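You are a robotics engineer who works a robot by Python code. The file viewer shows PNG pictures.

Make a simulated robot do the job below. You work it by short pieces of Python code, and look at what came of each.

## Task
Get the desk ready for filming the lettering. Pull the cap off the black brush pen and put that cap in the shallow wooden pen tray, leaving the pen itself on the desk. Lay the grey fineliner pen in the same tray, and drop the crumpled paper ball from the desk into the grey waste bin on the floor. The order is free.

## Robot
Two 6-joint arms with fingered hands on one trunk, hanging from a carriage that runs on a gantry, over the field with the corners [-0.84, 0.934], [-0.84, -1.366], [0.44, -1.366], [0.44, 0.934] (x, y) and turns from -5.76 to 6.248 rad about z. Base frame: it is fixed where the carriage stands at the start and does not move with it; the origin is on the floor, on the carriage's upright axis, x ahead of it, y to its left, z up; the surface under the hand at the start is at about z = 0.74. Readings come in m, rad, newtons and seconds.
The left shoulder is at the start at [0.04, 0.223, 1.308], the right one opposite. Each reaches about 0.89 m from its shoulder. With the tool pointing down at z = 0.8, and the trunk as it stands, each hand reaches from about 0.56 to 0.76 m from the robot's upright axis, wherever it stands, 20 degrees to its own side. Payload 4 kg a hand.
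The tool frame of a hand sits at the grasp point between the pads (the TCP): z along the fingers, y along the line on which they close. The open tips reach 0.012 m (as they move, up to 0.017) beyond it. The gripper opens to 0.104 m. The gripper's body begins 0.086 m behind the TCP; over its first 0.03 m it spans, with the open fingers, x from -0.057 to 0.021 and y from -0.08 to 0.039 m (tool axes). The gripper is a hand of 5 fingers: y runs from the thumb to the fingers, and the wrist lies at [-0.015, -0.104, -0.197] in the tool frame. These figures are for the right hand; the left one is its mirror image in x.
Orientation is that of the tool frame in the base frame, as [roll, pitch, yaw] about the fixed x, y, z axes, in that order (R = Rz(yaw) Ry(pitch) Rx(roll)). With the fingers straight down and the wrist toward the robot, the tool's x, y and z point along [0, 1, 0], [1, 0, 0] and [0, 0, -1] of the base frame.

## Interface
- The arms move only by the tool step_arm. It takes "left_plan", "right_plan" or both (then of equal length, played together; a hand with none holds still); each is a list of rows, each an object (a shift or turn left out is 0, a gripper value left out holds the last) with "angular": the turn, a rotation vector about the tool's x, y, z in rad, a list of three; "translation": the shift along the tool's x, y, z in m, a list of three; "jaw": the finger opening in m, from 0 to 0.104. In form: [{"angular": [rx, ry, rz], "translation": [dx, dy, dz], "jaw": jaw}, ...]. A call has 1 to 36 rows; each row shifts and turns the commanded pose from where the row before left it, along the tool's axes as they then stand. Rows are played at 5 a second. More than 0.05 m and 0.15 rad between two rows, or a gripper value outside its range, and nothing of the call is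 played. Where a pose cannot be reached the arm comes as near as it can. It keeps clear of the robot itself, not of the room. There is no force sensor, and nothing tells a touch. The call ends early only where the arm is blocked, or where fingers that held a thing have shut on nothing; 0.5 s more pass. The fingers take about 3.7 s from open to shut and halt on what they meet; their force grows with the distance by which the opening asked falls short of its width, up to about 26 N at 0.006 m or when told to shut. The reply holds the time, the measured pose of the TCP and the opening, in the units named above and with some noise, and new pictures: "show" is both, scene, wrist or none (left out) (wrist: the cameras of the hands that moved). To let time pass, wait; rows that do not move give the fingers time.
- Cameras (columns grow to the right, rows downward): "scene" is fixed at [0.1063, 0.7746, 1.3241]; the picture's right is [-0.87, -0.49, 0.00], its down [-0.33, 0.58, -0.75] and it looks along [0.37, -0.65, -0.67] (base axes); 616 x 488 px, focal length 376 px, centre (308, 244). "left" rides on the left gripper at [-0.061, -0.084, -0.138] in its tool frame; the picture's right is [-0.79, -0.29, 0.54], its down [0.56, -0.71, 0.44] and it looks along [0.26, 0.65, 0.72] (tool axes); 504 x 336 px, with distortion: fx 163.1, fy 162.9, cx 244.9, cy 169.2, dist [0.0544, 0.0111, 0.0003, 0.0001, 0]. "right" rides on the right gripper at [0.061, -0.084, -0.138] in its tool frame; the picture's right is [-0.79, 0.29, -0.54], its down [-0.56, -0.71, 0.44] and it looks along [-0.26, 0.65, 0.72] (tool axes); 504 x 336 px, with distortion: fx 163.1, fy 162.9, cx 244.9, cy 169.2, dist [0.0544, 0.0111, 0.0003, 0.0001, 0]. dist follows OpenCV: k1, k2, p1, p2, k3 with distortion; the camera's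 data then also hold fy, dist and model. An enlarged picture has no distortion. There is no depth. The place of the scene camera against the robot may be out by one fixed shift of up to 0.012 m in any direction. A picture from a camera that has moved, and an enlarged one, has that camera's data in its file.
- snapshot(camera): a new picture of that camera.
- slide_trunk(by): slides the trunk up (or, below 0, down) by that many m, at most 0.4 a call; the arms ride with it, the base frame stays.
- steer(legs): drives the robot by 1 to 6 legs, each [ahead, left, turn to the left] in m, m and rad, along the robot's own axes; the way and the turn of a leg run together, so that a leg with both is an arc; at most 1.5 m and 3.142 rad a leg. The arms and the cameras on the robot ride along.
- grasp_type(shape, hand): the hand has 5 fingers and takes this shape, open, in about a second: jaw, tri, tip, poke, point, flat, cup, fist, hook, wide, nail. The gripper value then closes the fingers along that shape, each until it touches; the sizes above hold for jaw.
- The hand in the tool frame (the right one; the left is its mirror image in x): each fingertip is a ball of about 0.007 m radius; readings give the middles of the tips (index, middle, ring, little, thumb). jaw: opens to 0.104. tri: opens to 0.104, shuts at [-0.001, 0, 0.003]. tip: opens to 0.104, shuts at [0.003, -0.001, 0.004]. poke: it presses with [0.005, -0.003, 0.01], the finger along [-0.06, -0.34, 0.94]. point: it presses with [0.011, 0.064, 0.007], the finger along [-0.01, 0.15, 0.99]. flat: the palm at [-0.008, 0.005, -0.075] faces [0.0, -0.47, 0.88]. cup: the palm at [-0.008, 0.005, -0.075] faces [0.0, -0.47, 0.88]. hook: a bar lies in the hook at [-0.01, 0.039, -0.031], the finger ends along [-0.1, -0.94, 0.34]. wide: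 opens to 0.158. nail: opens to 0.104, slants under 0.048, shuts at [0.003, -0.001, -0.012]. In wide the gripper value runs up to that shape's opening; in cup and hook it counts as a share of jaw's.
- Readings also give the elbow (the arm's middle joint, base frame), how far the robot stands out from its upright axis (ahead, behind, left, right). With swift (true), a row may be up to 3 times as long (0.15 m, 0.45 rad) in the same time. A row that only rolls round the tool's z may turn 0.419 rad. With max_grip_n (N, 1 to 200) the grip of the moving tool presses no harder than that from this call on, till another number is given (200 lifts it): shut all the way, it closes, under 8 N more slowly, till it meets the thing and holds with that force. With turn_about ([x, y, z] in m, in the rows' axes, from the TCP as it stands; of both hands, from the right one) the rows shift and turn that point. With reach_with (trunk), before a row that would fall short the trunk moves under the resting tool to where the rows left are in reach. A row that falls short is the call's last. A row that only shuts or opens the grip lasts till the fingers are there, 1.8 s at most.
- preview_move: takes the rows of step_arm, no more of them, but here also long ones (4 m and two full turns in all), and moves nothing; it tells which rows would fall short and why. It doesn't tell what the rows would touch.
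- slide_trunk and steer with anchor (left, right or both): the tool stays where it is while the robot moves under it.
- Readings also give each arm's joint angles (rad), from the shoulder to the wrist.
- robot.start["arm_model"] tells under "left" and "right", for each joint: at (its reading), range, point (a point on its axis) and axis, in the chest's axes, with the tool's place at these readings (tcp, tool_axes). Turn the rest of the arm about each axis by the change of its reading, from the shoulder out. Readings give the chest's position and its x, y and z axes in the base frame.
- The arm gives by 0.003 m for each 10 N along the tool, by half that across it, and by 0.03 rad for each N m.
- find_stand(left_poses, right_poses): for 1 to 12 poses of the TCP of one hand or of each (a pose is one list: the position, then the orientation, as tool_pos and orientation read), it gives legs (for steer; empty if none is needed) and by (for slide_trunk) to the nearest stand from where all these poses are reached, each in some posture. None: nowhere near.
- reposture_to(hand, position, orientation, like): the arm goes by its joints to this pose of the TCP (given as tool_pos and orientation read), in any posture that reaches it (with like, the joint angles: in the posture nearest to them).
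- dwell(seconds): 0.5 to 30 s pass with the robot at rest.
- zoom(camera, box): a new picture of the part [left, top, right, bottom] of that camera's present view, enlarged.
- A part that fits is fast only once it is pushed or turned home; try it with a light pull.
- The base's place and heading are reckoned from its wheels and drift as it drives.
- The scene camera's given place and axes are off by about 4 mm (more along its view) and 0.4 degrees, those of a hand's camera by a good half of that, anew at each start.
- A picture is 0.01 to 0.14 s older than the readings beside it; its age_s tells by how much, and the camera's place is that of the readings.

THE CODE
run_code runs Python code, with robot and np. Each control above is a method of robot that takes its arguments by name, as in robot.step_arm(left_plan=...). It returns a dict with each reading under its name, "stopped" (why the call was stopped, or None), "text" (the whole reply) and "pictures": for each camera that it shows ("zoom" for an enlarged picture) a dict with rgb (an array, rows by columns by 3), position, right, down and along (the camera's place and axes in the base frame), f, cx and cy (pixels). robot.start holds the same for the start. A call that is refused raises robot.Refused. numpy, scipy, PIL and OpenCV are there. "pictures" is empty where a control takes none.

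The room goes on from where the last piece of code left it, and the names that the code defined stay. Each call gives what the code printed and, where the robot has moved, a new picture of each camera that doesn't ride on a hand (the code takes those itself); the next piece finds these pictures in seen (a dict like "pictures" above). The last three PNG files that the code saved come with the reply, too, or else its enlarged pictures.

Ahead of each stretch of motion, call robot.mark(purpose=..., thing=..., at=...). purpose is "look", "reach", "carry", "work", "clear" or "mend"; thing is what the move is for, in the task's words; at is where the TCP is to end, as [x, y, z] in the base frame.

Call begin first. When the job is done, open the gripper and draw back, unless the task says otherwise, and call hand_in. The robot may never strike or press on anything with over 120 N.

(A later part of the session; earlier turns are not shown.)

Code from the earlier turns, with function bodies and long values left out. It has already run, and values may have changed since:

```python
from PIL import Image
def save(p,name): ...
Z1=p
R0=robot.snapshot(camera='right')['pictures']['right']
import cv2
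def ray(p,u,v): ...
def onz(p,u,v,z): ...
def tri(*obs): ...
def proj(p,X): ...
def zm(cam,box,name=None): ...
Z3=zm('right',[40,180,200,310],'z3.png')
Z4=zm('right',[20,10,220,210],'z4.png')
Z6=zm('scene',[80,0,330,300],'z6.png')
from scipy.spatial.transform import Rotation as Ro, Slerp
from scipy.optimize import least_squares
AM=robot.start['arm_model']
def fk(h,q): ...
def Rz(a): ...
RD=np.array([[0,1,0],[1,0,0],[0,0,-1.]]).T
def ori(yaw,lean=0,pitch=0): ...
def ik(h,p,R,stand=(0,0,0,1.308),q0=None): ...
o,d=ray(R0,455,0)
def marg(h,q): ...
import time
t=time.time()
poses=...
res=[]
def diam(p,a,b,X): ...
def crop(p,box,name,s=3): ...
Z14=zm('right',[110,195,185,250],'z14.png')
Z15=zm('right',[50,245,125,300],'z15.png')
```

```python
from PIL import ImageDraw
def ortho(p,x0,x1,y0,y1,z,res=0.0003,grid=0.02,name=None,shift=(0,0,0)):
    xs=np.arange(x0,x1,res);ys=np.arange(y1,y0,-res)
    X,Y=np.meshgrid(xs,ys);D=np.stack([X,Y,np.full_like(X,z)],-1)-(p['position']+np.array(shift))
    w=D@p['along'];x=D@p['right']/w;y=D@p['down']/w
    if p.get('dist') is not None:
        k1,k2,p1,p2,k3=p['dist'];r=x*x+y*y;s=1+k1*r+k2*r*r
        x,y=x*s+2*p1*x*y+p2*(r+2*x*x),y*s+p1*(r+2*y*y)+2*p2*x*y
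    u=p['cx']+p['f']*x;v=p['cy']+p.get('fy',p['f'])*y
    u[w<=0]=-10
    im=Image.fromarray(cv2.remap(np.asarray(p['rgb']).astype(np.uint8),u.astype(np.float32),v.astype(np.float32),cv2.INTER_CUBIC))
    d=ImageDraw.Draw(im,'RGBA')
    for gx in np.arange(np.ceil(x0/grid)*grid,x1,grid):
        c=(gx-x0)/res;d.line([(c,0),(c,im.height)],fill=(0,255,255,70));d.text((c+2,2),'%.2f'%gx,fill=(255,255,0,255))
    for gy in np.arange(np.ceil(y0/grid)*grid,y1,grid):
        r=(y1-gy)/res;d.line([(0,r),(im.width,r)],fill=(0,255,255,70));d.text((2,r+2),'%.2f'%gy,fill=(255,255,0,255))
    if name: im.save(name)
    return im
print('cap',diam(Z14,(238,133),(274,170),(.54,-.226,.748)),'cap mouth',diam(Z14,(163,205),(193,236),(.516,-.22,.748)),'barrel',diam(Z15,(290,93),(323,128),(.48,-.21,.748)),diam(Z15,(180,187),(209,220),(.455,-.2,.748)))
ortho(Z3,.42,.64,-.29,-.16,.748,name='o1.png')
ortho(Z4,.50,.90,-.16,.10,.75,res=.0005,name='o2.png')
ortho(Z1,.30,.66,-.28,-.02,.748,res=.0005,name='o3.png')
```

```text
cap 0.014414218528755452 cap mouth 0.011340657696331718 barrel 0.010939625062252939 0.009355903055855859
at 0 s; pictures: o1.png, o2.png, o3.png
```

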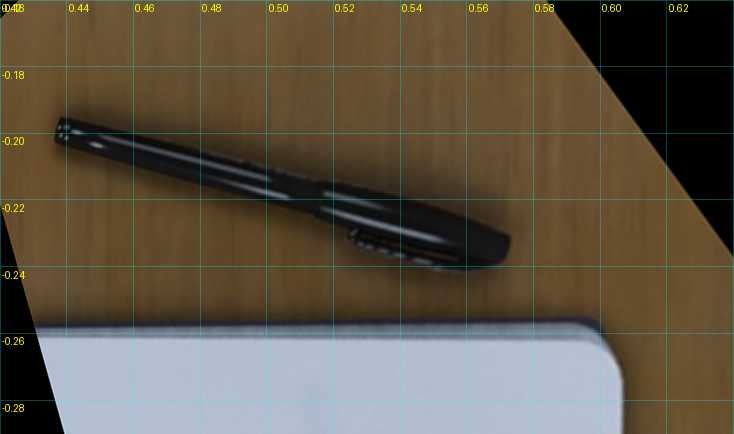

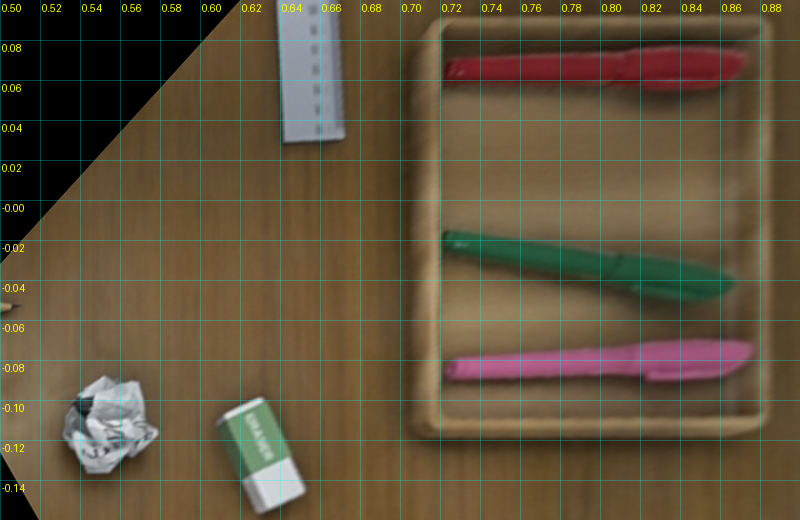

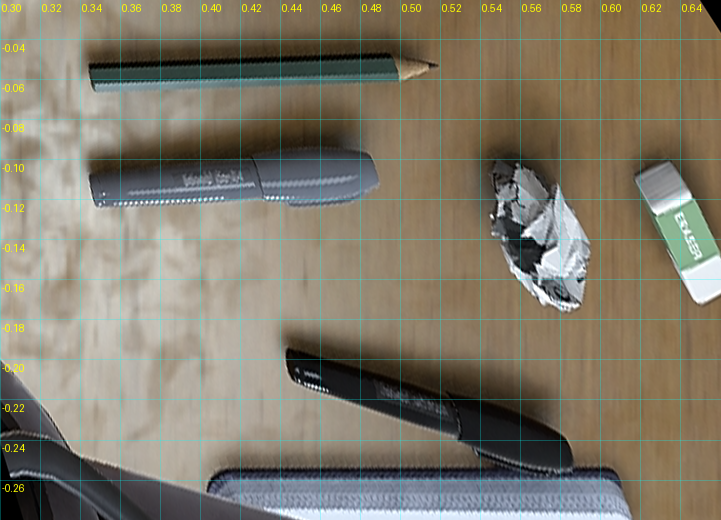

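```python
ST=dict(robot.start)
def upd(r):
    for k,v in r.items():
        if k not in('pictures','text'): ST[k]=v
    return r
def pose(h): return np.array(ST[h+'_tool_pos'],float),Ro.from_euler('xyz',ST[h+'_orientation']).as_matrix()
def stand(): x,y,a=ST['robot x, y, heading'];return (x,y,a,ST['chest position'][2])
def bez(P,s):
    P=np.array(P,float)
    while len(P)>1:P=P[:-1]*(1-s)+P[1:]*s
    return P[0]
def ease(t): t=np.clip(t,0,1);return t*t*(3-2*t)
def curve(h,ctrl,R1=None,n=10,rwin=(0,1),twin=(0,1),start=None):
    p0,R0=pose(h) if start is None else start
    if R1 is None:R1=R0
    P=[p0]+list(ctrl);ss=np.linspace(0,1,200);pts=np.array([bez(P,s) for s in ss])
    L=np.r_[0,np.cumsum(np.linalg.norm(np.diff(pts,axis=0),axis=1))]+ss*1e-9
    rv=Ro.from_matrix(R0.T@R1).as_rotvec();out=[]
    for i in range(1,n+1):
        t=i/n;s=np.interp(ease((t-twin[0])/(twin[1]-twin[0]))*L[-1],L,ss)
        out.append((bez(P,s),R0@Ro.from_rotvec(rv*ease((t-rwin[0])/(rwin[1]-rwin[0]))).as_matrix()))
    return out
def rows(h,ps,jaw=None):
    p,R=pose(h);out=[]
    for i,(p1,R1) in enumerate(ps):
        r={'translation':(R.T@(p1-p)).tolist(),'angular':Ro.from_matrix(R.T@R1).as_rotvec().tolist()}
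        j=jaw[i] if isinstance(jaw,(list,np.ndarray)) else jaw
        if j is not None:r['jaw']=float(j)
        out.append(r);p,R=p1,R1
    return out
def check(h,ps,st=None,every=3):
    q=np.array(ST[h+'_joint angles']);st=st or stand()
    for i,(p,R) in enumerate(ps):
        q,e,pts=ik(h,p,R,st,q)
        if i%every==every-1 or e>1e-3 or i==len(ps)-1:print(h,i,p.round(3),'q',q.round(2),'e',round(e,4),'elb',pts[3].round(2),'wr',pts[5].round(2))
    rr=rows(h,ps);print(' max step',max(np.linalg.norm(r['translation']) for r in rr).round(3),max(np.linalg.norm(r['angular']) for r in rr).round(3))
def show(r=None):
    print('stopped',ST.get('stopped'),'t',ST['time_s'],'stand',stand())
    for h in('left','right'):print(h,ST[h+'_tool_pos'],ST[h+'_orientation'],'w',ST[h+'_width'],ST[h+'_joint angles'])
S1=np.array([0.19,-0.23,-0.3,1.308])
PL=np.array([.45,-.04,.85]);RL=ori(-80)
PR=np.array([.47,-.33,.86]);RR=ori(72,10,-40)
cl=curve('left',[(.53,.06,.88),PL],RL,16,rwin=(0.1,1));cr=curve('right',[PR],RR,16)
check('left',cl);check('right',cr)
for s in np.linspace(0,1,5):
    st=np.array([0,0,0,1.308])*(1-s)+S1*s
    for h,p,R in(('left',PL,RL),('right',PR,RR)):
        q,e,pts=ik(h,p,R,st);print(s,h,q.round(2),round(e,4),pts[3].round(2),pts[5].round(2))
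print(robot.preview_move(left_plan=rows('left',cl),right_plan=rows('right',cr))['text'])
```

```text
left 2 [0.58  0.169 0.905] q [ 0.35 -0.28  0.    1.63 -0.25 -1.33 -0.05] e 0.0 elb [0.18 0.13 1.01] wr [0.48 0.19 1.1 ]
left 5 [0.552 0.115 0.892] q [ 0.29 -0.37  0.    1.68 -0.17 -1.35 -0.34] e 0.0 elb [0.16 0.1  1.01] wr [0.46 0.16 1.09]
left 7 [0.527 0.072 0.881] q [ 0.26 -0.4   0.    1.7  -0.02 -1.43 -0.59] e 0.0074 elb [0.15 0.09 1.01] wr [0.45 0.15 1.08]
left 8 [0.514 0.05  0.875] q [ 0.26 -0.4   0.    1.69  0.07 -1.48 -0.72] e 0.0135 elb [0.15 0.09 1.01] wr [0.45 0.15 1.07]
left 9 [0.501 0.029 0.87 ] q [ 0.26 -0.4   0.    1.67  0.15 -1.53 -0.83] e 0.0193 elb [0.15 0.09 1.01] wr [0.46 0.14 1.06]
left 10 [0.488 0.01  0.865] q [ 0.26 -0.4   0.    1.65  0.22 -1.58 -0.94] e 0.025 elb [0.15 0.09 1.01] wr [0.46 0.14 1.05]
left 11 [ 0.476 -0.006  0.86 ] q [ 0.27 -0.4   0.    1.62  0.28 -1.62 -1.04] e 0.0305 elb [0.15 0.09 1.01] wr [0.47 0.13 1.04]
left 12 [ 0.465 -0.02   0.856] q [ 0.28 -0.4   0.    1.58  0.33 -1.66 -1.11] e 0.0355 elb [0.15 0.09 1.01] wr [0.47 0.13 1.03]
left 13 [ 0.457 -0.031  0.853] q [ 0.29 -0.4   0.    1.55  0.37 -1.68 -1.17] e 0.0396 elb [0.16 0.09 1.01] wr [0.47 0.12 1.03]
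left 14 [ 0.452 -0.038  0.851] q [ 0.29 -0.4   0.    1.53  0.39 -1.7  -1.21] e 0.0424 elb [0.16 0.09 1.01] wr [0.48 0.12 1.02]
left 15 [ 0.45 -0.04  0.85] q [ 0.29 -0.4   0.    1.53  0.4  -1.71 -1.23] e 0.0434 elb [0.16 0.09 1.01] wr [0.48 0.12 1.02]
 max step 0.026 0.145
right 2 [ 0.542 -0.297  0.93 ] q [ 0.23  0.19  0.    1.9   0.29 -1.43 -0.01] e 0.0 elb [ 0.15 -0.29  0.99] wr [ 0.43 -0.33  1.12]
right 5 [ 0.524 -0.305  0.913] q [ 0.11  0.45  0.    1.9   0.81 -1.18 -0.19] e 0.0 elb [ 0.1  -0.37  1.  ] wr [ 0.41 -0.4   1.08]
right 8 [ 0.502 -0.315  0.891] q [ 0.08  0.66  0.    1.69  1.5  -1.07 -0.76] e 0.0 elb [ 0.09 -0.43  1.04] wr [ 0.41 -0.47  1.03]
right 11 [ 0.482 -0.324  0.872] q [ 0.23  0.65  0.    1.31  1.87 -1.39 -1.3 ] e 0.0 elb [ 0.13 -0.43  1.05] wr [ 0.43 -0.52  0.97]
right 14 [ 0.471 -0.33   0.861] q [ 0.39  0.6   0.    0.99  1.88 -1.67 -1.55] e 0.0 elb [ 0.18 -0.42  1.06] wr [ 0.45 -0.54  0.94]
right 15 [ 0.47 -0.33  0.86] q [ 0.41  0.59  0.    0.97  1.88 -1.7  -1.57] e 0.0 elb [ 0.18 -0.42  1.06] wr [ 0.45 -0.54  0.94]
 max step 0.011 0.137
0.0 left [ 0.29 -0.4   0.    1.53  0.39 -1.71 -1.23] 0.0433 [0.16 0.09 1.01] [0.48 0.12 1.02]
0.0 right [ 0.41  0.59  0.    0.97  1.88 -1.69 -1.57] 0.0 [ 0.18 -0.42  1.06] [ 0.45 -0.54  0.94]
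0.25 left [ 0.06 -0.4   0.    1.9   0.27 -1.81 -1.24] 0.0107 [0.14 0.02 0.99] [0.45 0.08 1.04]
0.25 right [ 0.22  0.5   0.    1.35  1.84 -1.59 -1.41] 0.0 [ 0.15 -0.46  1.02] [ 0.45 -0.54  0.94]
0.5 left [-0.14 -0.23  0.    2.18  0.41 -1.83 -1.15] 0.0 [0.14 0.02 0.97] [0.45 0.07 1.05]
0.5 right [ 0.09  0.36  0.    1.6   1.71 -1.57 -1.31] 0.0 [ 0.14 -0.47  0.99] [ 0.45 -0.54  0.94]
0.75 left [-0.42  0.19  0.    2.4   0.72 -1.58 -0.91] 0.0 [0.14 0.12 0.99] [0.45 0.07 1.05]
0.75 right [-0.02  0.17  0.    1.79  1.53 -1.63 -1.24] 0.0 [ 0.14 -0.46  0.97] [ 0.45 -0.54  0.94]
1.0 left [-0.91  0.83  0.    2.49  0.84 -0.86 -0.62] 0.0 [0.21 0.26 1.14] [0.45 0.07 1.05]
1.0 right [-0.14 -0.07  0.    1.93  1.32 -1.76 -1.25] 0.0 [ 0.15 -0.43  0.96] [ 0.45 -0.54  0.94]
left hand would fall short: row 2, 3, 4, 5, 6, 7, 8, 9, 10, 11, 12 (row 2: the arm would meet the robot's body; short by 0.009 m and 0.0 rad; the last pose is in reach with the trunk moved by 0.2 m; with reach_with the robot looks for a place from which the rows are in reach)
left fingertips at the last pose, as now bent (base frame): [[0.451, -0.098, 0.848], [0.471, -0.096, 0.847], [0.492, -0.092, 0.851], [0.515, -0.084, 0.869], [0.441, 0.019, 0.849]]
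right fingertips at the last pose, as now bent (base frame): [[0.473, -0.284, 0.896], [0.494, -0.286, 0.893], [0.514, -0.293, 0.894], [0.536, -0.313, 0.901], [0.456, -0.372, 0.82]]
at 0 s; pictures: scene
```

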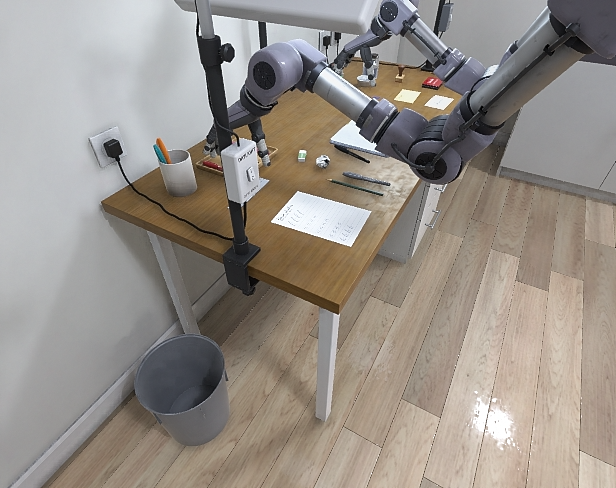

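```python
import re
def fkb(h,q,st=None):
    st=st or stand();B=Rz(st[2]);p,R,_=fk(h,np.array(q,float));return B@p+np.array([st[0],st[1],st[3]]),B@R
for q1,q4 in[(-0.6,2.1),(-0.3,2.0),(0,1.8),(0.3,1.4),(0.6,1.0),(0.9,0.6)]:
    q2s=np.arange(0.0,-0.41,-0.02)
    ps=[fkb('left',[q1,q2,0,q4,0.3,-1.4,-1.0]) for q2 in q2s]
    t=robot.preview_move(left_plan=rows('left',ps))['text']
    m=re.search(r'\(row (\d+): ([^;]*);',t)
    print(q1,q4,(q2s[int(m.group(1))-1].round(2),m.group(2)) if m else t[:200])
```

```text
-0.6 2.1 (np.float64(0.0), "the arm would meet the robot's body")
-0.3 2.0 (np.float64(0.0), "the arm would meet the robot's body")
0 1.8 (np.float64(-0.22), "the arm would meet the robot's body")
0.3 1.4 (np.float64(-0.22), "the arm would meet the robot's body")
0.6 1.0 (np.float64(-0.32), "the arm would meet the robot's body")
0.9 0.6 every row is in reach
left fingertips at the last pose, as now bent (base frame): [[0.585, -0.114, 0.856], [0.605, -0.11, 0.851], [0.625, -0.105, 0.851], [0.651, -0.096, 0.864], [0.569, 0.002, 0.868]]
at 0 s; pictures: scene
```

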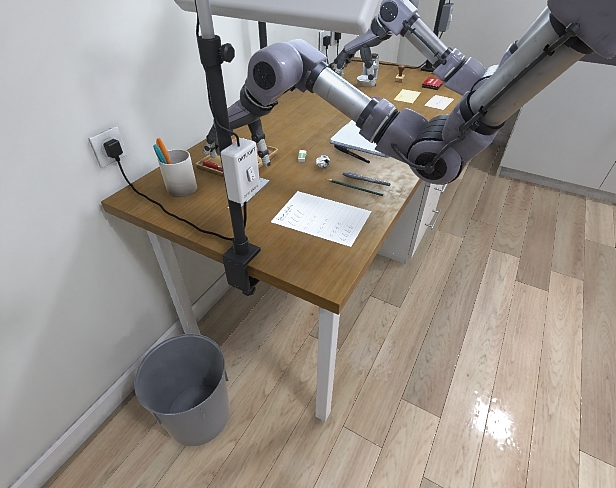

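```python
for q1,q4 in[(-0.9,2.3),(-0.6,2.1),(-0.3,2.0),(0.45,1.2),(0.75,0.8)]:
    q2s=np.r_[0.2,0.2,np.arange(0.0,-0.41,-0.02)]
    ps=[fkb('left',[q1 if i else 0.3,q2,0,q4 if i else 1.6,0.3,-1.4,-1.0]) for i,q2 in enumerate(q2s)]
    t=robot.preview_move(left_plan=rows('left',ps))['text']
    m=re.search(r'\(row (\d+): ([^;]*);',t)
    print(q1,q4,(q2s[int(m.group(1))-1].round(2),m.group(2)) if m else t[:200])
def marg(h,q):
    rg=np.array(AM[h]['range']).copy();rg[1,0]=np.interp(q[0],[0.3,0.45,0.6,0.75,0.9],[-0.2,-0.24,-0.3,-0.36,-0.4])
    m=np.minimum(q-rg[:,0],rg[:,1]-q);m[2]=9;m[3]=min(m[3],q[3]-0.35);return m.min()
poses=[('fineL','left',(.42,-.103,.745),ori(-85)),('fineLup','left',(.45,-.08,.81),ori(-85)),('fine trayL','left',(.792,0,.75),ori(-100)),
      ('ballL','left',(.553,-.114,.76),ori(-80)),('capR','right',(.54,-.225,.79),ori(75,15,-45)),('capR2','right',(.60,-.24,.79),ori(75,15,-45)),
      ('barrelL','left',(.46,-.204,.745),ori(-105)),('barrel upL','left',(.46,-.204,.79),ori(-105,0,-15))]
res=[]
for x in (0.1,0.14,0.18,0.22):
  for y in (-0.2,-0.23,-0.26,-0.29):
    for hd in (0,-0.15,-0.3,-0.45):
      for zz in (1.308,):
        ms=[]
        for n,h,p,R in poses:
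            q,e,pts=ik(h,p,R,(x,y,hd,zz));ms.append(marg(h,q)-10*e)
        res.append((round(min(ms),3),x,y,hd,zz,np.round(ms,2)))
res.sort(key=lambda r:-r[0])
for r in res[:14]:print(r)
```

```text
-0.9 2.3 (np.float64(-0.2), "the arm would meet the robot's body")
-0.6 2.1 (np.float64(-0.2), "the arm would meet the robot's body")
-0.3 2.0 (np.float64(-0.22), "the arm would meet the robot's body")
0.45 1.2 (np.float64(-0.26), "the arm would meet the robot's body")
0.75 0.8 (np.float64(-0.36), "the arm would meet the robot's body")
(np.float64(-0.097), 0.18, -0.23, -0.3, 1.308, array([ 0.31,  0.15,  0.18,  0.39, -0.1 , -0.02, -0.05,  0.19]))
(np.float64(-0.122), 0.22, -0.23, -0.3, 1.308, array([ 0.25,  0.09,  0.44,  0.36, -0.1 , -0.06, -0.12,  0.13]))
(np.float64(-0.13), 0.22, -0.29, -0.15, 1.308, array([ 0.31,  0.15, -0.02,  0.43, -0.13, -0.07, -0.02,  0.25]))
(np.float64(-0.136), 0.22, -0.26, -0.15, 1.308, array([ 0.29,  0.14,  0.25,  0.3 , -0.06, -0.01, -0.14,  0.1 ]))
(np.float64(-0.145), 0.18, -0.2, -0.45, 1.308, array([ 0.28,  0.1 ,  0.52,  0.43, -0.14, -0.04, -0.02,  0.24]))
(np.float64(-0.146), 0.22, -0.2, -0.45, 1.308, array([ 0.19,  0.06,  0.55,  0.36, -0.15, -0.09, -0.11,  0.15]))
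(np.float64(-0.151), 0.18, -0.2, -0.3, 1.308, array([ 0.16,  0.15,  0.3 ,  0.27, -0.04,  0.04, -0.15,  0.06]))
(np.float64(-0.156), 0.18, -0.26, -0.3, 1.308, array([ 0.32,  0.15, -0.03,  0.49, -0.16, -0.07,  0.06,  0.33]))
(np.float64(-0.168), 0.22, -0.26, -0.3, 1.308, array([ 0.28,  0.1 ,  0.44,  0.41, -0.17, -0.12, -0.  ,  0.28]))
(np.float64(-0.182), 0.18, -0.23, -0.15, 1.308, array([ 0.17,  0.21, -0.17,  0.2 ,  0.02,  0.06, -0.18,  0.02]))
(np.float64(-0.189), 0.14, -0.2, -0.3, 1.308, array([ 0.22,  0.22, -0.19,  0.3 , -0.02, -0.05, -0.08,  0.13]))
(np.float64(-0.199), 0.18, -0.23, -0.45, 1.308, array([ 0.29,  0.11,  0.51,  0.42, -0.2 , -0.06,  0.1 ,  0.33]))
(np.float64(-0.207), 0.18, -0.26, -0.15, 1.308, array([ 0.31,  0.21, -0.21,  0.31, -0.05,  0.  , -0.08,  0.14]))
(np.float64(-0.217), 0.22, -0.29, 0, 1.308, array([ 0.3 ,  0.21, -0.22,  0.23, -0.02,  0.05, -0.15,  0.06]))
at 0 s; pictures: scene
```

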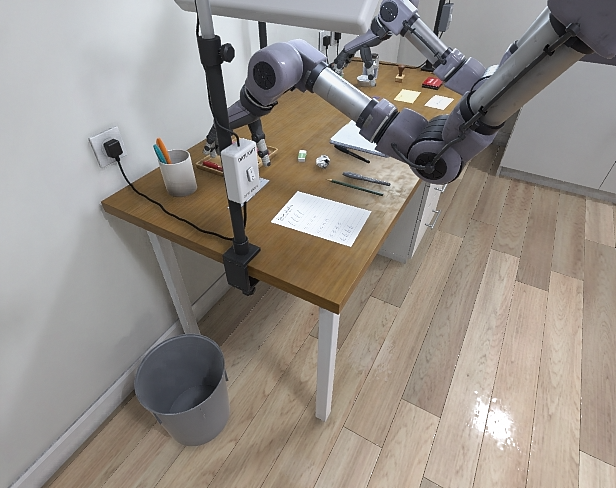

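```python
from scipy.optimize import minimize
def plist(v,lean):
    x,y,hd,zz,px,py,yaw,pl,pr=v
    yaw*=100;pl*=100;pr*=100
    a=Rz(np.radians(yaw))[:,0];pb=np.array([px,py,.80]);pc=pb+.085*a
    return [('fineL','left',(.42,-.103,.745),ori(-85)),('fineLup','left',(.45,-.09,.81),ori(-85)),('fine trayL','left',(.792,0,.75),ori(-98)),
      ('capR','right',pc,ori(yaw+90,lean,pr)),('capR2','right',pc+.055*a,ori(yaw+90,lean,pr)),
      ('barrelL','left',(.46,-.204,.745),ori(-105)),('barrel upL','left',pb,ori(yaw-90,0,pl))]
cache={}
def ev(v,lean,pr=False):
    ms=[]
    for n,h,p,R in plist(v,lean):
        q,e,pts=ik(h,p,R,v[:4],cache.get(n));ms.append(marg(h,q)-10*e)
        if e<1e-4:cache[n]=q
        if pr:print('  ',n,np.round(p,3),q.round(2),round(ms[-1],2),pts[3].round(2),pts[5].round(2))
    return np.array(ms)
for lean in(0,12):
    v0=np.array([.19,-.25,-.28,1.3,.46,-.23,-.15,-.2,-.45])
    s=minimize(lambda v:np.log(np.exp(-30*ev(v,lean)).sum())/30,v0,method='SLSQP',bounds=[(.1,.23),(-.35,-.15),(-.5,.2),(1.24,1.38),(.40,.52),(-.3,-.15),(-.3,0),(-.3,0),(-.5,-.2)],options=dict(maxiter=25,eps=1e-3))
    print(lean,s.x);ev(s.x,lean,True)
```

```text
0 [ 0.2072 -0.2432 -0.4392  1.3736  0.4134 -0.3    -0.3    -0.3    -0.5   ]
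   fineL [ 0.42  -0.103  0.745] [-0.78  0.18  0.    2.01  0.79 -0.93 -1.29] 0.37 [0.17 0.09 1.11] [0.43 0.   0.94]
   fineLup [ 0.45 -0.09  0.81] [-0.84  0.36  0.    2.22  0.81 -0.96 -1.06] 0.3 [0.19 0.14 1.14] [0.46 0.02 1.01]
   fine trayL [0.792 0.    0.75 ] [ 0.71  0.51  0.    0.18  1.09 -1.29 -2.15] -0.17 [0.61 0.   1.17] [0.82 0.1  0.95]
   capR [ 0.487 -0.342  0.8  ] [-0.13 -0.08  0.    1.39  1.47 -1.46 -1.88] 0.12 [ 0.15 -0.43  1.03] [ 0.39 -0.54  0.85]
   capR2 [ 0.535 -0.37   0.8  ] [ 0.04 -0.06  0.    1.22  1.49 -1.45 -1.88] 0.14 [ 0.2  -0.46  1.03] [ 0.44 -0.57  0.85]
   barrelL [ 0.46  -0.204  0.745] [-0.46 -0.09  0.    1.89  0.57 -1.37 -1.54] 0.11 [ 0.21 -0.03  1.05] [ 0.5  -0.11  0.94]
   barrel upL [ 0.413 -0.3    0.8  ] [-0.36 -0.08  0.    1.82  1.08 -1.62 -1.72] 0.12 [ 0.24 -0.04  1.04] [ 0.52 -0.14  0.92]
12 [ 0.1747 -0.2557 -0.2511  1.3162  0.4615 -0.2388 -0.1524 -0.2    -0.4557]
   fineL [ 0.42  -0.103  0.745] [-0.62  0.19  0.    2.15  0.76 -1.27 -1.24] 0.37 [0.12 0.06 1.02] [0.43 0.   0.94]
   fineLup [ 0.45 -0.09  0.81] [-0.6   0.38  0.    2.31  0.86 -1.32 -1.02] 0.2 [0.15 0.11 1.03] [0.46 0.02 1.01]
   fine trayL [0.792 0.    0.75 ] [ 0.83  0.37  0.    0.34  0.88 -1.4  -1.99] -0.12 [0.55 0.01 1.12] [0.81 0.1  0.95]
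   capR [ 0.543 -0.261  0.8  ] [ 0.76 -0.18  0.    0.03  1.39 -1.57 -2.15] -0.72 [ 0.42 -0.49  1.09] [ 0.58 -0.48  0.81]
   capR2 [ 0.597 -0.276  0.8  ] [ 0.35 -0.2   0.    1.01  1.25 -1.59 -1.63] 0.01 [ 0.31 -0.45  1.01] [ 0.6  -0.49  0.86]
   barrelL [ 0.46  -0.204  0.745] [-0.3  -0.19  0.    1.96  0.47 -1.69 -1.59] 0.01 [ 0.19 -0.09  0.98] [ 0.5  -0.11  0.94]
   barrel upL [ 0.461 -0.239  0.8  ] [-0.28 -0.02  0.    2.03  0.99 -1.68 -1.43] 0.18 [ 0.2  -0.04  0.98] [ 0.52 -0.08  0.95]
at 0 s; pictures: none, as the robot has not moved
```

```python
robot.mark(purpose='reach',thing='black brush pen',at=[0.48,-0.21,0.745])
r=upd(robot.grasp_type(shape='nail',hand='right'))
r=upd(robot.grasp_type(shape='tri',hand='left'))
print(r['text'])
zm('scene',[190,70,300,180],'a.png');zm('scene',[320,10,410,90],'b.png');save(robot.snapshot(camera='right')['pictures']['right'],'c.png')
```

```text
time_s: 1.8
left_tool_pos: [0.5908, 0.1922, 0.9103]
left_orientation: [3.141, -0.001, 1.573]
left_width: 0.1036
left_shape: tri
left_fingertips: [[-0.011, 0.0579, 0.0028], [0.0105, 0.0591, 0.0037], [0.025, -0.0069, -0.0498], [0.0415, -0.0106, -0.0548], [0.0004, -0.059, 0.0025]]
left_joint angles: [0.386, -0.216, 0.0, 1.613, -0.215, -1.351, -0.009]
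left_elbow: [0.197, 0.1478, 1.0082]
right_tool_pos: [0.5493, -0.2934, 0.9369]
right_orientation: [3.142, 0.0, 1.573]
right_width: 0.1043
right_shape: nail
right_fingertips: [[0.0112, 0.0587, 0.0032], [-0.0093, -0.0042, -0.0472], [-0.026, -0.0066, -0.0551], [-0.0423, -0.0094, -0.0626], [-0.0001, -0.0605, 0.0021]]
right_joint angles: [0.295, 0.08, 0.0, 1.859, 0.077, -1.508, 0.023]
right_elbow: [0.1705, -0.2499, 0.9866]
trunk travel left (down, up): [-0.561, 0.239]
robot x, y, heading: [-0.0011, 0.0002, 0.002]
stands out: [0.668, 0.094, 0.289, 0.356]
chest position: [-0.0001, -0.0007, 1.3083]
chest axes: [[1.0, 0.0, 0.0], [0.0, 1.0, 0.0], [0.0, 0.0, 1.0]]
at 2 s; pictures: scene, a.png, b.png, c.png
```

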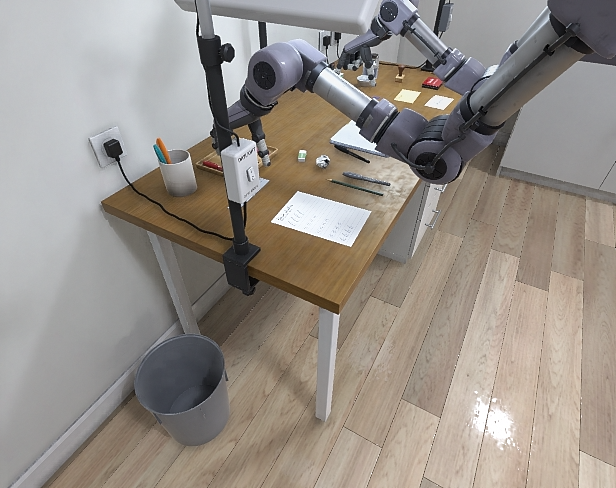

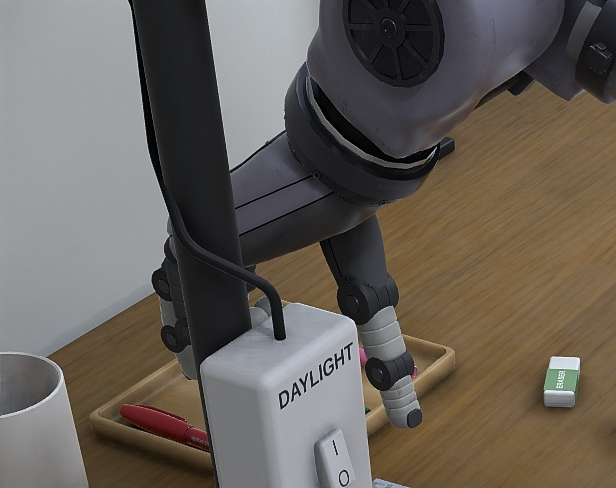

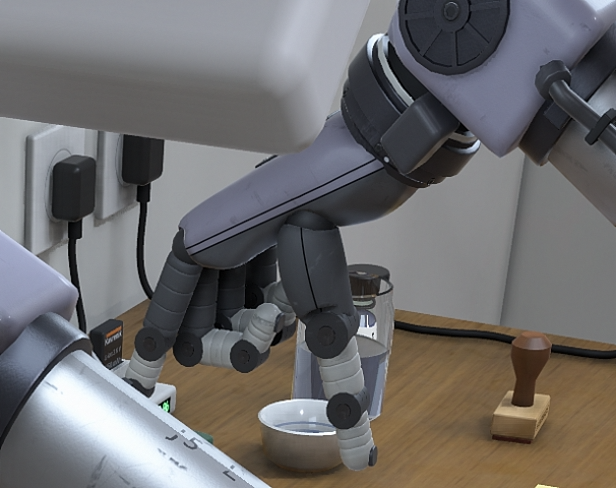

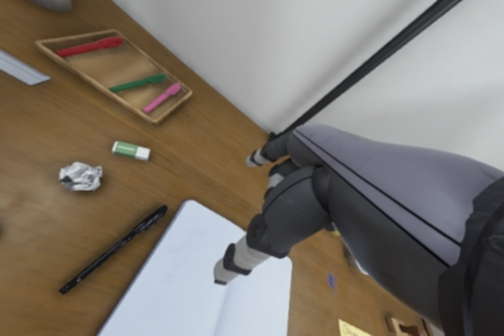

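```python
def air(pb,yaw,pr,pl,lean,d=0.082):
    a=Rz(np.radians(yaw))[:,0];Rr=ori(yaw+90,0,pr);Rl=ori(yaw-90,lean,pl);pb=np.array(pb)
    return (pb-Rr@np.array([0.003,0,-0.010]),Rr),(pb+d*a,Rl),a
for yaw in(-10,0,10):
  for pr,pl,lean in[(-35,-45,-8),(-45,-45,-8),(-45,-45,0)]:
    for x in (0.33,0.42):
        (p1,R1),(p2,R2),a=air((x,0,.85),yaw,pr,pl,lean)
        q1,e1,t1=ik('right',p1,R1);q2,e2,t2=ik('left',p2,R2);q3,e3,t3=ik('left',p2+.05*a,R2)
        print(yaw,pr,pl,lean,x,q1.round(2),round(marg('right',q1)-10*e1,2),q2.round(2),round(marg('left',q2)-10*e2,2),round(marg('left',q3)-10*e3,2))
for lean in(0,-8):
    (p1,R1),(p2,R2),a=air((0.36,0,.85),0,-45,-45,lean,0.12)
    pr_=[(p1+[0,-.1,0],R1)]+[(p1,R1)]*15
    pl_=[(p2+[0,.15,0],R2)]+[(p2-a*0.005*i,R2) for i in range(15)]
    print(robot.preview_move(left_plan=rows('left',pl_,0.03),right_plan=rows('right',pr_,0.01))['text'])
```

```text
-10 -35 -45 -8 0.33 [-0.22 -0.21  0.    1.99  1.04 -1.55 -1.36] -0.01 [ 0.32 -0.1   0.    1.29  1.35 -1.83 -1.47] 0.11 0.17
-10 -35 -45 -8 0.42 [ 0.04 -0.16  0.    1.73  1.07 -1.49 -1.34] 0.04 [ 0.85 -0.08  0.    0.37  1.32 -1.71 -1.85] 0.01 -0.26
-10 -45 -45 -8 0.33 [-0.22 -0.1   0.    1.9   1.32 -1.44 -1.44] 0.1 [ 0.32 -0.1   0.    1.29  1.35 -1.83 -1.47] 0.11 0.17
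-10 -45 -45 -8 0.42 [ 0.04 -0.08  0.    1.64  1.34 -1.42 -1.44] 0.12 [ 0.85 -0.08  0.    0.37  1.32 -1.71 -1.85] 0.01 -0.26
-10 -45 -45 0 0.33 [-0.22 -0.1   0.    1.9   1.32 -1.44 -1.44] 0.1 [ 0.23 -0.09  0.    1.43  1.36 -1.74 -1.51] 0.11 0.13
-10 -45 -45 0 0.42 [ 0.04 -0.08  0.    1.64  1.34 -1.42 -1.44] 0.12 [ 0.58 -0.07  0.    0.89  1.36 -1.68 -1.69] 0.22 -0.1
0 -35 -45 -8 0.33 [-0.12 -0.18  0.    1.9   1.09 -1.69 -1.39] 0.02 [ 0.2  -0.05  0.    1.46  1.4  -1.69 -1.4 ] 0.15 0.18
0 -35 -45 -8 0.42 [ 0.14 -0.14  0.    1.61  1.13 -1.63 -1.4 ] 0.06 [ 0.54 -0.04  0.    0.95  1.4  -1.65 -1.56] 0.24 -0.06
0 -45 -45 -8 0.33 [-0.12 -0.08  0.    1.8   1.35 -1.61 -1.46] 0.12 [ 0.2  -0.05  0.    1.46  1.4  -1.69 -1.4 ] 0.15 0.18
0 -45 -45 -8 0.42 [ 0.15 -0.06  0.    1.51  1.37 -1.58 -1.48] 0.14 [ 0.54 -0.04  0.    0.95  1.4  -1.65 -1.56] 0.24 -0.06
0 -45 -45 0 0.33 [-0.12 -0.08  0.    1.8   1.35 -1.61 -1.46] 0.12 [ 0.11 -0.05  0.    1.58  1.38 -1.59 -1.45] 0.15 0.16
0 -45 -45 0 0.42 [ 0.15 -0.06  0.    1.51  1.37 -1.58 -1.48] 0.14 [ 0.42 -0.04  0.    1.16  1.4  -1.56 -1.56] 0.19 0.3
10 -35 -45 -8 0.33 [-0.03 -0.18  0.    1.81  1.11 -1.84 -1.44] 0.02 [ 0.08 -0.01  0.    1.61  1.42 -1.53 -1.34] 0.19 0.21
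10 -35 -45 -8 0.42 [ 0.24 -0.13  0.    1.48  1.15 -1.77 -1.47] 0.07 [ 0.38 -0.01  0.    1.21  1.43 -1.51 -1.45] 0.22 0.31
10 -45 -45 -8 0.33 [-0.01 -0.09  0.    1.7   1.36 -1.77 -1.48] 0.11 [ 0.08 -0.01  0.    1.61  1.42 -1.53 -1.34] 0.19 0.21
10 -45 -45 -8 0.42 [ 0.27 -0.07  0.    1.35  1.37 -1.74 -1.54] 0.13 [ 0.38 -0.01  0.    1.21  1.43 -1.51 -1.45] 0.22 0.31
10 -45 -45 0 0.33 [-0.01 -0.09  0.    1.7   1.36 -1.77 -1.48] 0.11 [-0.   -0.02  0.    1.71  1.39 -1.42 -1.41] 0.18 0.21
10 -45 -45 0 0.42 [ 0.27 -0.07  0.    1.35  1.37 -1.74 -1.54] 0.13 [ 0.28 -0.01  0.    1.36  1.4  -1.41 -1.47] 0.19 0.25
every row is in reach
left fingertips at the last pose, as now bent (base frame): [[0.4, -0.042, 0.89], [0.421, -0.044, 0.89], [0.437, 0.041, 0.881], [0.453, 0.048, 0.882], [0.411, 0.041, 0.808]]
right fingertips at the last pose, as now bent (base frame): [[0.353, 0.05, 0.882], [0.373, -0.029, 0.873], [0.389, -0.037, 0.877], [0.405, -0.044, 0.879], [0.363, -0.034, 0.799]]
every row is in reach
left fingertips at the last pose, as now bent (base frame): [[0.399, -0.041, 0.891], [0.42, -0.044, 0.889], [0.443, 0.038, 0.879], [0.46, 0.043, 0.878], [0.41, 0.041, 0.808]]
right fingertips at the last pose, as now bent (base frame): [[0.353, 0.05, 0.882], [0.373, -0.029, 0.873], [0.389, -0.037, 0.877], [0.405, -0.044, 0.879], [0.363, -0.034, 0.799]]
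at 2 s; pictures: scene
```

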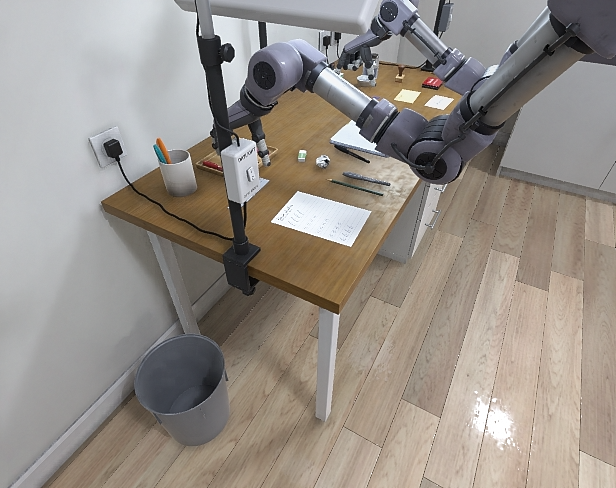

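```python
for st in[(0.05,-0.05,0,1.308),(0.06,-0.07,0,1.308),(0.06,-0.04,-0.1,1.308),(0.07,-0.02,-0.15,1.308),(0.08,-0.1,0.1,1.308)]:
    print(st)
    hd=np.degrees(st[2]);pb=np.array([st[0],st[1],0])+Rz(st[2])@np.array([.36,-.02,.85])
    (p1,R1),(p2,R2),a=air(pb,hd+3,-38,-45,-8)
    for n,h,p,R in[('pick','right',(.464,-.206,.745),ori(75)),('pickup','right',(.464,-.206,.81),ori(75)),('start','right',*pose('right')),('air','right',p1,R1),('airL','left',p2,R2),('airL2','left',p2+.03*a,R2),('air2','right',p1-.03*a,R1)]:
        q,e,pts=ik(h,p,R,st);print('  ',n,np.round(p,3),q.round(2),round(marg(h,q)-10*e,2),pts[5].round(2))
```

```text
(0.05, -0.05, 0, 1.308)
   pick [ 0.464 -0.206  0.745] [ 0.05 -0.04  0.    1.66  0.58 -1.53 -1.28] 0.16 [ 0.45 -0.31  0.94]
   pickup [ 0.464 -0.206  0.81 ] [ 0.05 -0.05  0.    1.86  0.58 -1.7  -1.17] 0.15 [ 0.45 -0.31  1.01]
   start [ 0.549 -0.293  0.937] [ 0.18 -0.11  0.    2.03 -0.1  -1.56 -0.05] 0.09 [ 0.44 -0.31  1.13]
   air [ 0.413 -0.064  0.842] [-0.01 -0.07  0.    1.77  1.25 -1.68 -1.4 ] 0.13 [ 0.44 -0.27  0.93]
   airL [ 0.492 -0.066  0.85 ] [ 0.26 -0.08  0.    1.37  1.36 -1.62 -1.41] 0.12 [0.52 0.15 0.91]
   airL2 [ 0.522 -0.064  0.85 ] [ 0.37 -0.07  0.    1.22  1.37 -1.61 -1.46] 0.15 [0.55 0.15 0.91]
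   air2 [ 0.383 -0.065  0.842] [-0.09 -0.07  0.    1.86  1.25 -1.69 -1.4 ] 0.13 [ 0.41 -0.27  0.93]
(0.06, -0.07, 0, 1.308)
   pick [ 0.464 -0.206  0.745] [ 0.02 -0.1   0.    1.69  0.52 -1.53 -1.29] 0.1 [ 0.45 -0.31  0.94]
   pickup [ 0.464 -0.206  0.81 ] [ 0.03 -0.12  0.    1.89  0.51 -1.71 -1.19] 0.08 [ 0.45 -0.31  1.01]
   start [ 0.549 -0.293  0.937] [ 0.16 -0.21  0.    2.05 -0.18 -1.56 -0.1 ] -0.01 [ 0.44 -0.31  1.13]
   air [ 0.423 -0.084  0.842] [-0.01 -0.07  0.    1.77  1.25 -1.68 -1.4 ] 0.13 [ 0.45 -0.29  0.93]
   airL [ 0.502 -0.086  0.85 ] [ 0.26 -0.08  0.    1.37  1.36 -1.62 -1.41] 0.12 [0.53 0.13 0.91]
   airL2 [ 0.532 -0.084  0.85 ] [ 0.37 -0.07  0.    1.22  1.37 -1.61 -1.46] 0.15 [0.56 0.13 0.91]
   air2 [ 0.393 -0.085  0.842] [-0.09 -0.07  0.    1.86  1.25 -1.69 -1.4 ] 0.13 [ 0.42 -0.29  0.93]
(0.06, -0.04, -0.1, 1.308)
   pick [ 0.464 -0.206  0.745] [ 0.09 -0.12  0.    1.6   0.52 -1.58 -1.37] 0.08 [ 0.45 -0.31  0.94]
   pickup [ 0.464 -0.206  0.81 ] [ 0.1  -0.14  0.    1.8   0.5  -1.76 -1.27] 0.06 [ 0.45 -0.31  1.01]
   start [ 0.549 -0.293  0.937] [ 0.22 -0.23  0.    1.97 -0.14 -1.55 -0.17] -0.03 [ 0.44 -0.31  1.13]
   air [ 0.419 -0.09   0.842] [-0.01 -0.07  0.    1.77  1.25 -1.68 -1.4 ] 0.13 [ 0.42 -0.29  0.93]
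   airL [ 0.498 -0.1    0.85 ] [ 0.26 -0.08  0.    1.37  1.36 -1.62 -1.41] 0.12 [0.55 0.11 0.91]
   airL2 [ 0.528 -0.101  0.85 ] [ 0.37 -0.07  0.    1.22  1.37 -1.61 -1.46] 0.15 [0.58 0.11 0.91]
   air2 [ 0.39  -0.088  0.842] [-0.09 -0.07  0.    1.86  1.25 -1.69 -1.4 ] 0.13 [ 0.39 -0.29  0.93]
(0.07, -0.02, -0.15, 1.308)
   pick [ 0.464 -0.206  0.745] [ 0.11 -0.12  0.    1.59  0.53 -1.6  -1.41] 0.08 [ 0.45 -0.31  0.94]
   pickup [ 0.464 -0.206  0.81 ] [ 0.11 -0.14  0.    1.79  0.52 -1.78 -1.31] 0.06 [ 0.45 -0.31  1.01]
   start [ 0.549 -0.293  0.937] [ 0.23 -0.22  0.    1.96 -0.11 -1.55 -0.21] -0.02 [ 0.44 -0.31  1.13]
   air [ 0.427 -0.088  0.842] [-0.01 -0.07  0.    1.77  1.25 -1.68 -1.4 ] 0.13 [ 0.42 -0.29  0.93]
   airL [ 0.505 -0.102  0.85 ] [ 0.26 -0.08  0.    1.37  1.36 -1.62 -1.41] 0.12 [0.57 0.1  0.91]
   airL2 [ 0.534 -0.104  0.85 ] [ 0.37 -0.07  0.    1.22  1.37 -1.61 -1.46] 0.15 [0.6  0.1  0.91]
   air2 [ 0.397 -0.085  0.842] [-0.09 -0.07  0.    1.86  1.25 -1.69 -1.4 ] 0.13 [ 0.39 -0.29  0.93]
(0.08, -0.1, 0.1, 1.308)
   pick [ 0.464 -0.206  0.745] [-0.1  -0.09  0.    1.82  0.51 -1.48 -1.21] 0.11 [ 0.45 -0.31  0.94]
   pickup [ 0.464 -0.206  0.81 ] [-0.09 -0.12  0.    2.01  0.49 -1.67 -1.12] 0.08 [ 0.45 -0.31  1.01]
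   start [ 0.549 -0.293  0.937] [ 0.05 -0.21  0.    2.18 -0.24 -1.57 -0.04] -0.01 [ 0.44 -0.31  1.13]
   air [ 0.442 -0.077  0.842] [-0.01 -0.07  0.    1.77  1.25 -1.68 -1.4 ] 0.13 [ 0.49 -0.28  0.93]
   airL [ 0.521 -0.072  0.85 ] [ 0.26 -0.08  0.    1.37  1.36 -1.62 -1.41] 0.12 [0.53 0.14 0.91]
   airL2 [ 0.551 -0.067  0.85 ] [ 0.37 -0.07  0.    1.22  1.37 -1.61 -1.46] 0.15 [0.56 0.15 0.91]
   air2 [ 0.413 -0.082  0.842] [-0.09 -0.07  0.    1.86  1.25 -1.69 -1.4 ] 0.13 [ 0.46 -0.28  0.93]
at 2 s; pictures: none, as the robot has not moved
```

```python
o,d=ray(Z6,380,318);c=o+d*(0.314-o[1])/d[1];print('box',c,onz(Z6,398,303,c[2]),onz(Z6,362,332,c[2]))
o,d=ray(Z6,373,243);print(o+d*(0.314-o[1])/d[1])
robot.mark(purpose='reach',thing='black brush pen',at=[0.464,-0.206,0.745])
r=upd(robot.steer(legs=[[0.06,-0.055,0]],anchor='both'));show()
Z3b=zm('right',[40,180,200,310]);ortho(Z3b,.42,.64,-.29,-.16,.748,name='o1.png')
cr=curve('right',[(.47,-.215,.90),(.464,-.206,.80)],ori(75),15,rwin=(0,.92))
cl=curve('left',[(.53,.08,.905),(.50,-.045,.91)],ori(-87,-8,-42),18)
cr+= [cr[-1]]*3
check('right',cr);check('left',cl,every=2)
print(robot.preview_move(left_plan=rows('left',cl),right_plan=rows('right',cr))['text'])
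```

```text
box [0.4943 0.314  0.9181] [0.4942 0.2776 0.9181] [0.4955 0.3466 0.9181]
[0.491  0.314  1.0145]
stopped None t 3.9 stand (0.0596, -0.0559, -0.003, 1.307)
left [0.5921, 0.1932, 0.9111] [3.141, -0.001, 1.571] w 0.1036 [0.227, -0.08, 0.0, 1.871, -0.073, -1.45, -0.023]
right [0.5499, -0.2943, 0.9366] [3.14, 0.0, 1.573] w 0.1043 [0.157, -0.141, 0.0, 2.059, -0.126, -1.567, -0.066]
right 2 [ 0.536 -0.281  0.93 ] q [ 0.12 -0.14  0.    2.1  -0.02 -1.58 -0.2 ] e 0.0 elb [ 0.17 -0.23  0.97] wr [ 0.44 -0.31  1.13]
right 5 [ 0.506 -0.251  0.907] q [ 0.05 -0.11  0.    2.14  0.21 -1.63 -0.49] e 0.0 elb [ 0.15 -0.24  0.97] wr [ 0.42 -0.32  1.1 ]
right 8 [ 0.478 -0.222  0.865] q [ 0.01 -0.09  0.    2.08  0.43 -1.68 -0.83] e 0.0 elb [ 0.13 -0.25  0.96] wr [ 0.43 -0.32  1.06]
right 11 [ 0.466 -0.209  0.82 ] q [ 0.02 -0.07  0.    1.93  0.54 -1.71 -1.11] e 0.0 elb [ 0.14 -0.25  0.96] wr [ 0.45 -0.31  1.02]
right 14 [ 0.464 -0.206  0.8  ] q [ 0.03 -0.07  0.    1.86  0.56 -1.69 -1.19] e 0.0 elb [ 0.14 -0.25  0.96] wr [ 0.45 -0.31  1.  ]
right 17 [ 0.464 -0.206  0.8  ] q [ 0.03 -0.07  0.    1.86  0.56 -1.69 -1.19] e 0.0 elb [ 0.14 -0.25  0.96] wr [ 0.45 -0.31  1.  ]
 max step 0.02 0.141
left 1 [0.588 0.185 0.911] q [ 0.21 -0.07  0.    1.9  -0.01 -1.45 -0.05] e 0.0 elb [0.2  0.14 0.98] wr [0.48 0.21 1.11]
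left 3 [0.577 0.165 0.91 ] q [ 0.15 -0.05  0.    1.97  0.14 -1.43 -0.14] e 0.0 elb [0.18 0.15 0.97] wr [0.47 0.22 1.1 ]
left 5 [0.562 0.134 0.909] q [ 0.09 -0.    0.    2.03  0.38 -1.4  -0.26] e 0.0 elb [0.16 0.17 0.97] wr [0.45 0.22 1.08]
left 7 [0.546 0.097 0.908] q [ 0.06  0.05  0.    2.04  0.67 -1.37 -0.42] e 0.0 elb [0.15 0.18 0.97] wr [0.45 0.23 1.06]
left 9 [0.531 0.057 0.908] q [ 0.06  0.08  0.    1.99  0.95 -1.38 -0.63] e 0.0 elb [0.15 0.19 0.97] wr [0.46 0.22 1.04]
left 11 [0.518 0.019 0.908] q [ 0.1   0.06  0.    1.9   1.17 -1.45 -0.84] e 0.0 elb [0.16 0.19 0.97] wr [0.48 0.21 1.02]
left 13 [ 0.508 -0.014  0.909] q [ 0.16  0.02  0.    1.78  1.3  -1.56 -1.02] e 0.0 elb [0.18 0.17 0.97] wr [0.51 0.19 1.  ]
left 15 [ 0.502 -0.036  0.91 ] q [ 0.21 -0.02  0.    1.68  1.36 -1.65 -1.13] e 0.0 elb [0.2  0.16 0.98] wr [0.52 0.17 0.99]
left 17 [ 0.5   -0.045  0.91 ] q [ 0.23 -0.03  0.    1.64  1.38 -1.68 -1.18] e 0.0 elb [0.21 0.16 0.98] wr [0.53 0.16 0.98]
 max step 0.021 0.141
every row is in reach
left fingertips at the last pose, as now bent (base frame): [[0.491, -0.09, 0.948], [0.512, -0.092, 0.946], [0.532, -0.004, 0.943], [0.548, 0.002, 0.945], [0.498, -0.002, 0.869]]
right fingertips at the last pose, as now bent (base frame): [[0.468, -0.146, 0.797], [0.472, -0.212, 0.847], [0.487, -0.219, 0.855], [0.502, -0.226, 0.862], [0.448, -0.263, 0.798]]
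at 4 s; pictures: scene, o1.png
```

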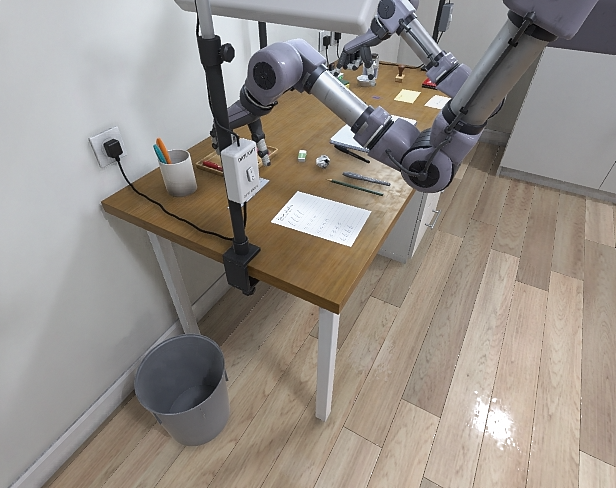

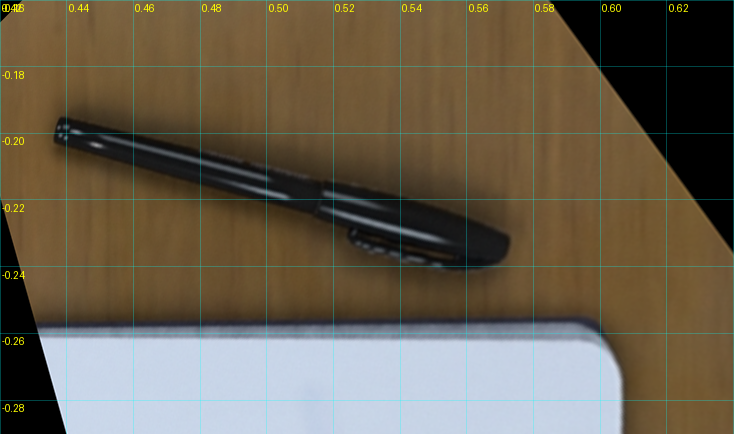

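```python
cr=curve('right',[(.47,-.215,.90),(.465,-.206,.785)],ori(75),19,rwin=(0,.9))
cl=curve('left',[(.53,.08,.905),(.50,-.05,.91)],ori(-87,-8,-42),19,rwin=(0.07,1),twin=(0,.88))
check('left',cl,every=2)
t=robot.preview_move(left_plan=rows('left',cl),right_plan=rows('right',cr))['text'];print(t)
if t.startswith('every row'):
    r=upd(robot.step_arm(left_plan=rows('left',cl,0.036),right_plan=rows('right',cr,0.022),show='wrist'));show()
    print(ST['right_fingertips'],ST['left_fingertips'])
    R1=r['pictures']['right'];L1=r['pictures']['left'];save(R1,'r1.png');save(L1,'l1.png')
```

```text
left 1 [0.587 0.184 0.911] q [ 0.21 -0.1   0.    1.89 -0.09 -1.45 -0.03] e 0.0 elb [0.2  0.13 0.98] wr [0.48 0.2  1.11]
left 3 [0.575 0.16  0.91 ] q [ 0.17 -0.14  0.    1.95 -0.04 -1.44 -0.11] e 0.0 elb [0.19 0.12 0.98] wr [0.47 0.19 1.1 ]
left 5 [0.558 0.125 0.908] q [ 0.1  -0.16  0.    2.03  0.12 -1.43 -0.24] e 0.0 elb [0.16 0.11 0.97] wr [0.45 0.19 1.09]
left 7 [0.541 0.083 0.908] q [ 0.04 -0.15  0.    2.08  0.36 -1.42 -0.39] e 0.0 elb [0.15 0.12 0.97] wr [0.44 0.19 1.08]
left 9 [0.525 0.039 0.908] q [ 0.02 -0.12  0.    2.07  0.64 -1.42 -0.56] e 0.0 elb [0.14 0.13 0.97] wr [0.44 0.19 1.05]
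left 11 [ 0.513 -0.001  0.908] q [ 0.04 -0.09  0.    1.99  0.91 -1.46 -0.75] e 0.0 elb [0.15 0.14 0.97] wr [0.46 0.18 1.03]
left 13 [ 0.504 -0.032  0.909] q [ 0.1  -0.08  0.    1.87  1.12 -1.53 -0.94] e 0.0 elb [0.17 0.14 0.97] wr [0.48 0.17 1.01]
left 15 [ 0.5   -0.049  0.91 ] q [ 0.17 -0.07  0.    1.74  1.26 -1.62 -1.08] e 0.0 elb [0.19 0.14 0.97] wr [0.51 0.16 0.99]
left 17 [ 0.5  -0.05  0.91] q [ 0.23 -0.05  0.    1.65  1.35 -1.67 -1.17] e 0.0 elb [0.21 0.15 0.98] wr [0.53 0.16 0.98]
left 18 [ 0.5  -0.05  0.91] q [ 0.23 -0.05  0.    1.64  1.36 -1.68 -1.18] e 0.0 elb [0.21 0.15 0.98] wr [0.53 0.16 0.98]
 max step 0.023 0.144
every row is in reach
left fingertips at the last pose, as now bent (base frame): [[0.491, -0.095, 0.948], [0.512, -0.097, 0.946], [0.532, -0.009, 0.943], [0.548, -0.003, 0.945], [0.498, -0.007, 0.869]]
right fingertips at the last pose, as now bent (base frame): [[0.469, -0.147, 0.783], [0.473, -0.212, 0.833], [0.488, -0.219, 0.841], [0.502, -0.226, 0.848], [0.449, -0.263, 0.784]]
stopped None t 8.3 stand (0.0594, -0.0557, -0.003, 1.3086)
left [0.5005, -0.0507, 0.9105] [2.398, 0.105, -0.042] w 0.0367 [0.236, -0.052, 0.0, 1.632, 1.363, -1.682, -1.183]
right [0.464, -0.2055, 0.7853] [3.14, 0.001, 2.878] w 0.0221 [0.019, -0.061, 0.0, 1.822, 0.562, -1.639, -1.215]
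[[0.0066, 0.0169, -0.0126], [-0.0093, -0.0042, -0.0472], [-0.0259, -0.0075, -0.0563], [-0.0421, -0.0104, -0.0606], [0.0008, -0.0183, -0.0131]] [[-0.008, 0.0254, 0.0036], [0.0102, 0.0253, 0.0032], [0.0256, -0.0067, -0.0548], [0.042, -0.0101, -0.0604], [-0.0003, -0.0258, 0.0023]]
at 8 s; pictures: scene, r1.png, l1.png
```

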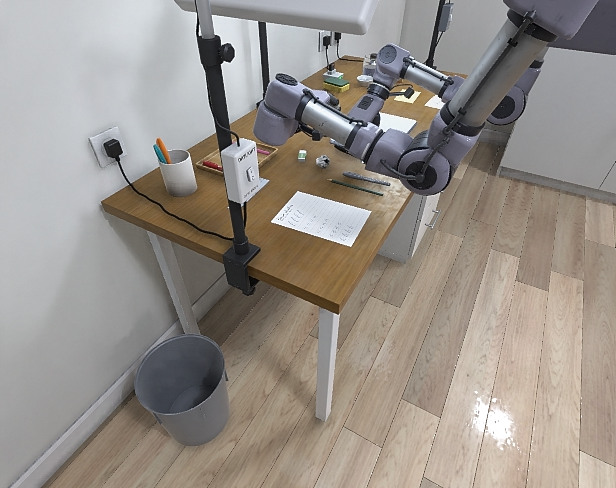

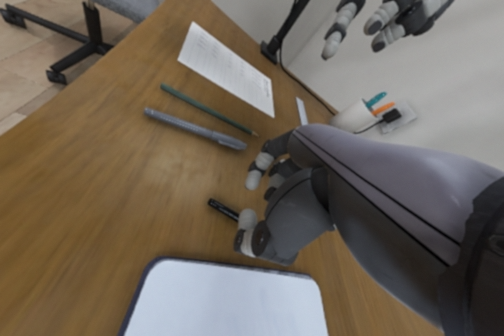

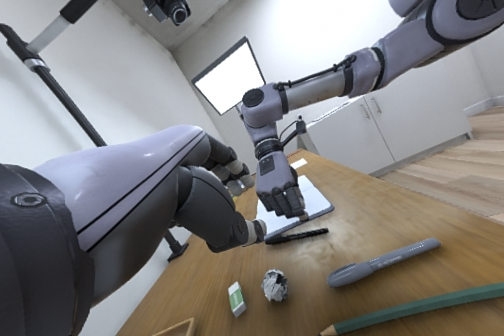

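```python
A1=zm('right',[190,155,310,255],'a.png')
A2=zm('left',[245,190,345,256],'b.png')
A3=zm('right',[135,70,275,165],'c.png')
```

```text
at 8 s; pictures: a.png, b.png, c.png
```

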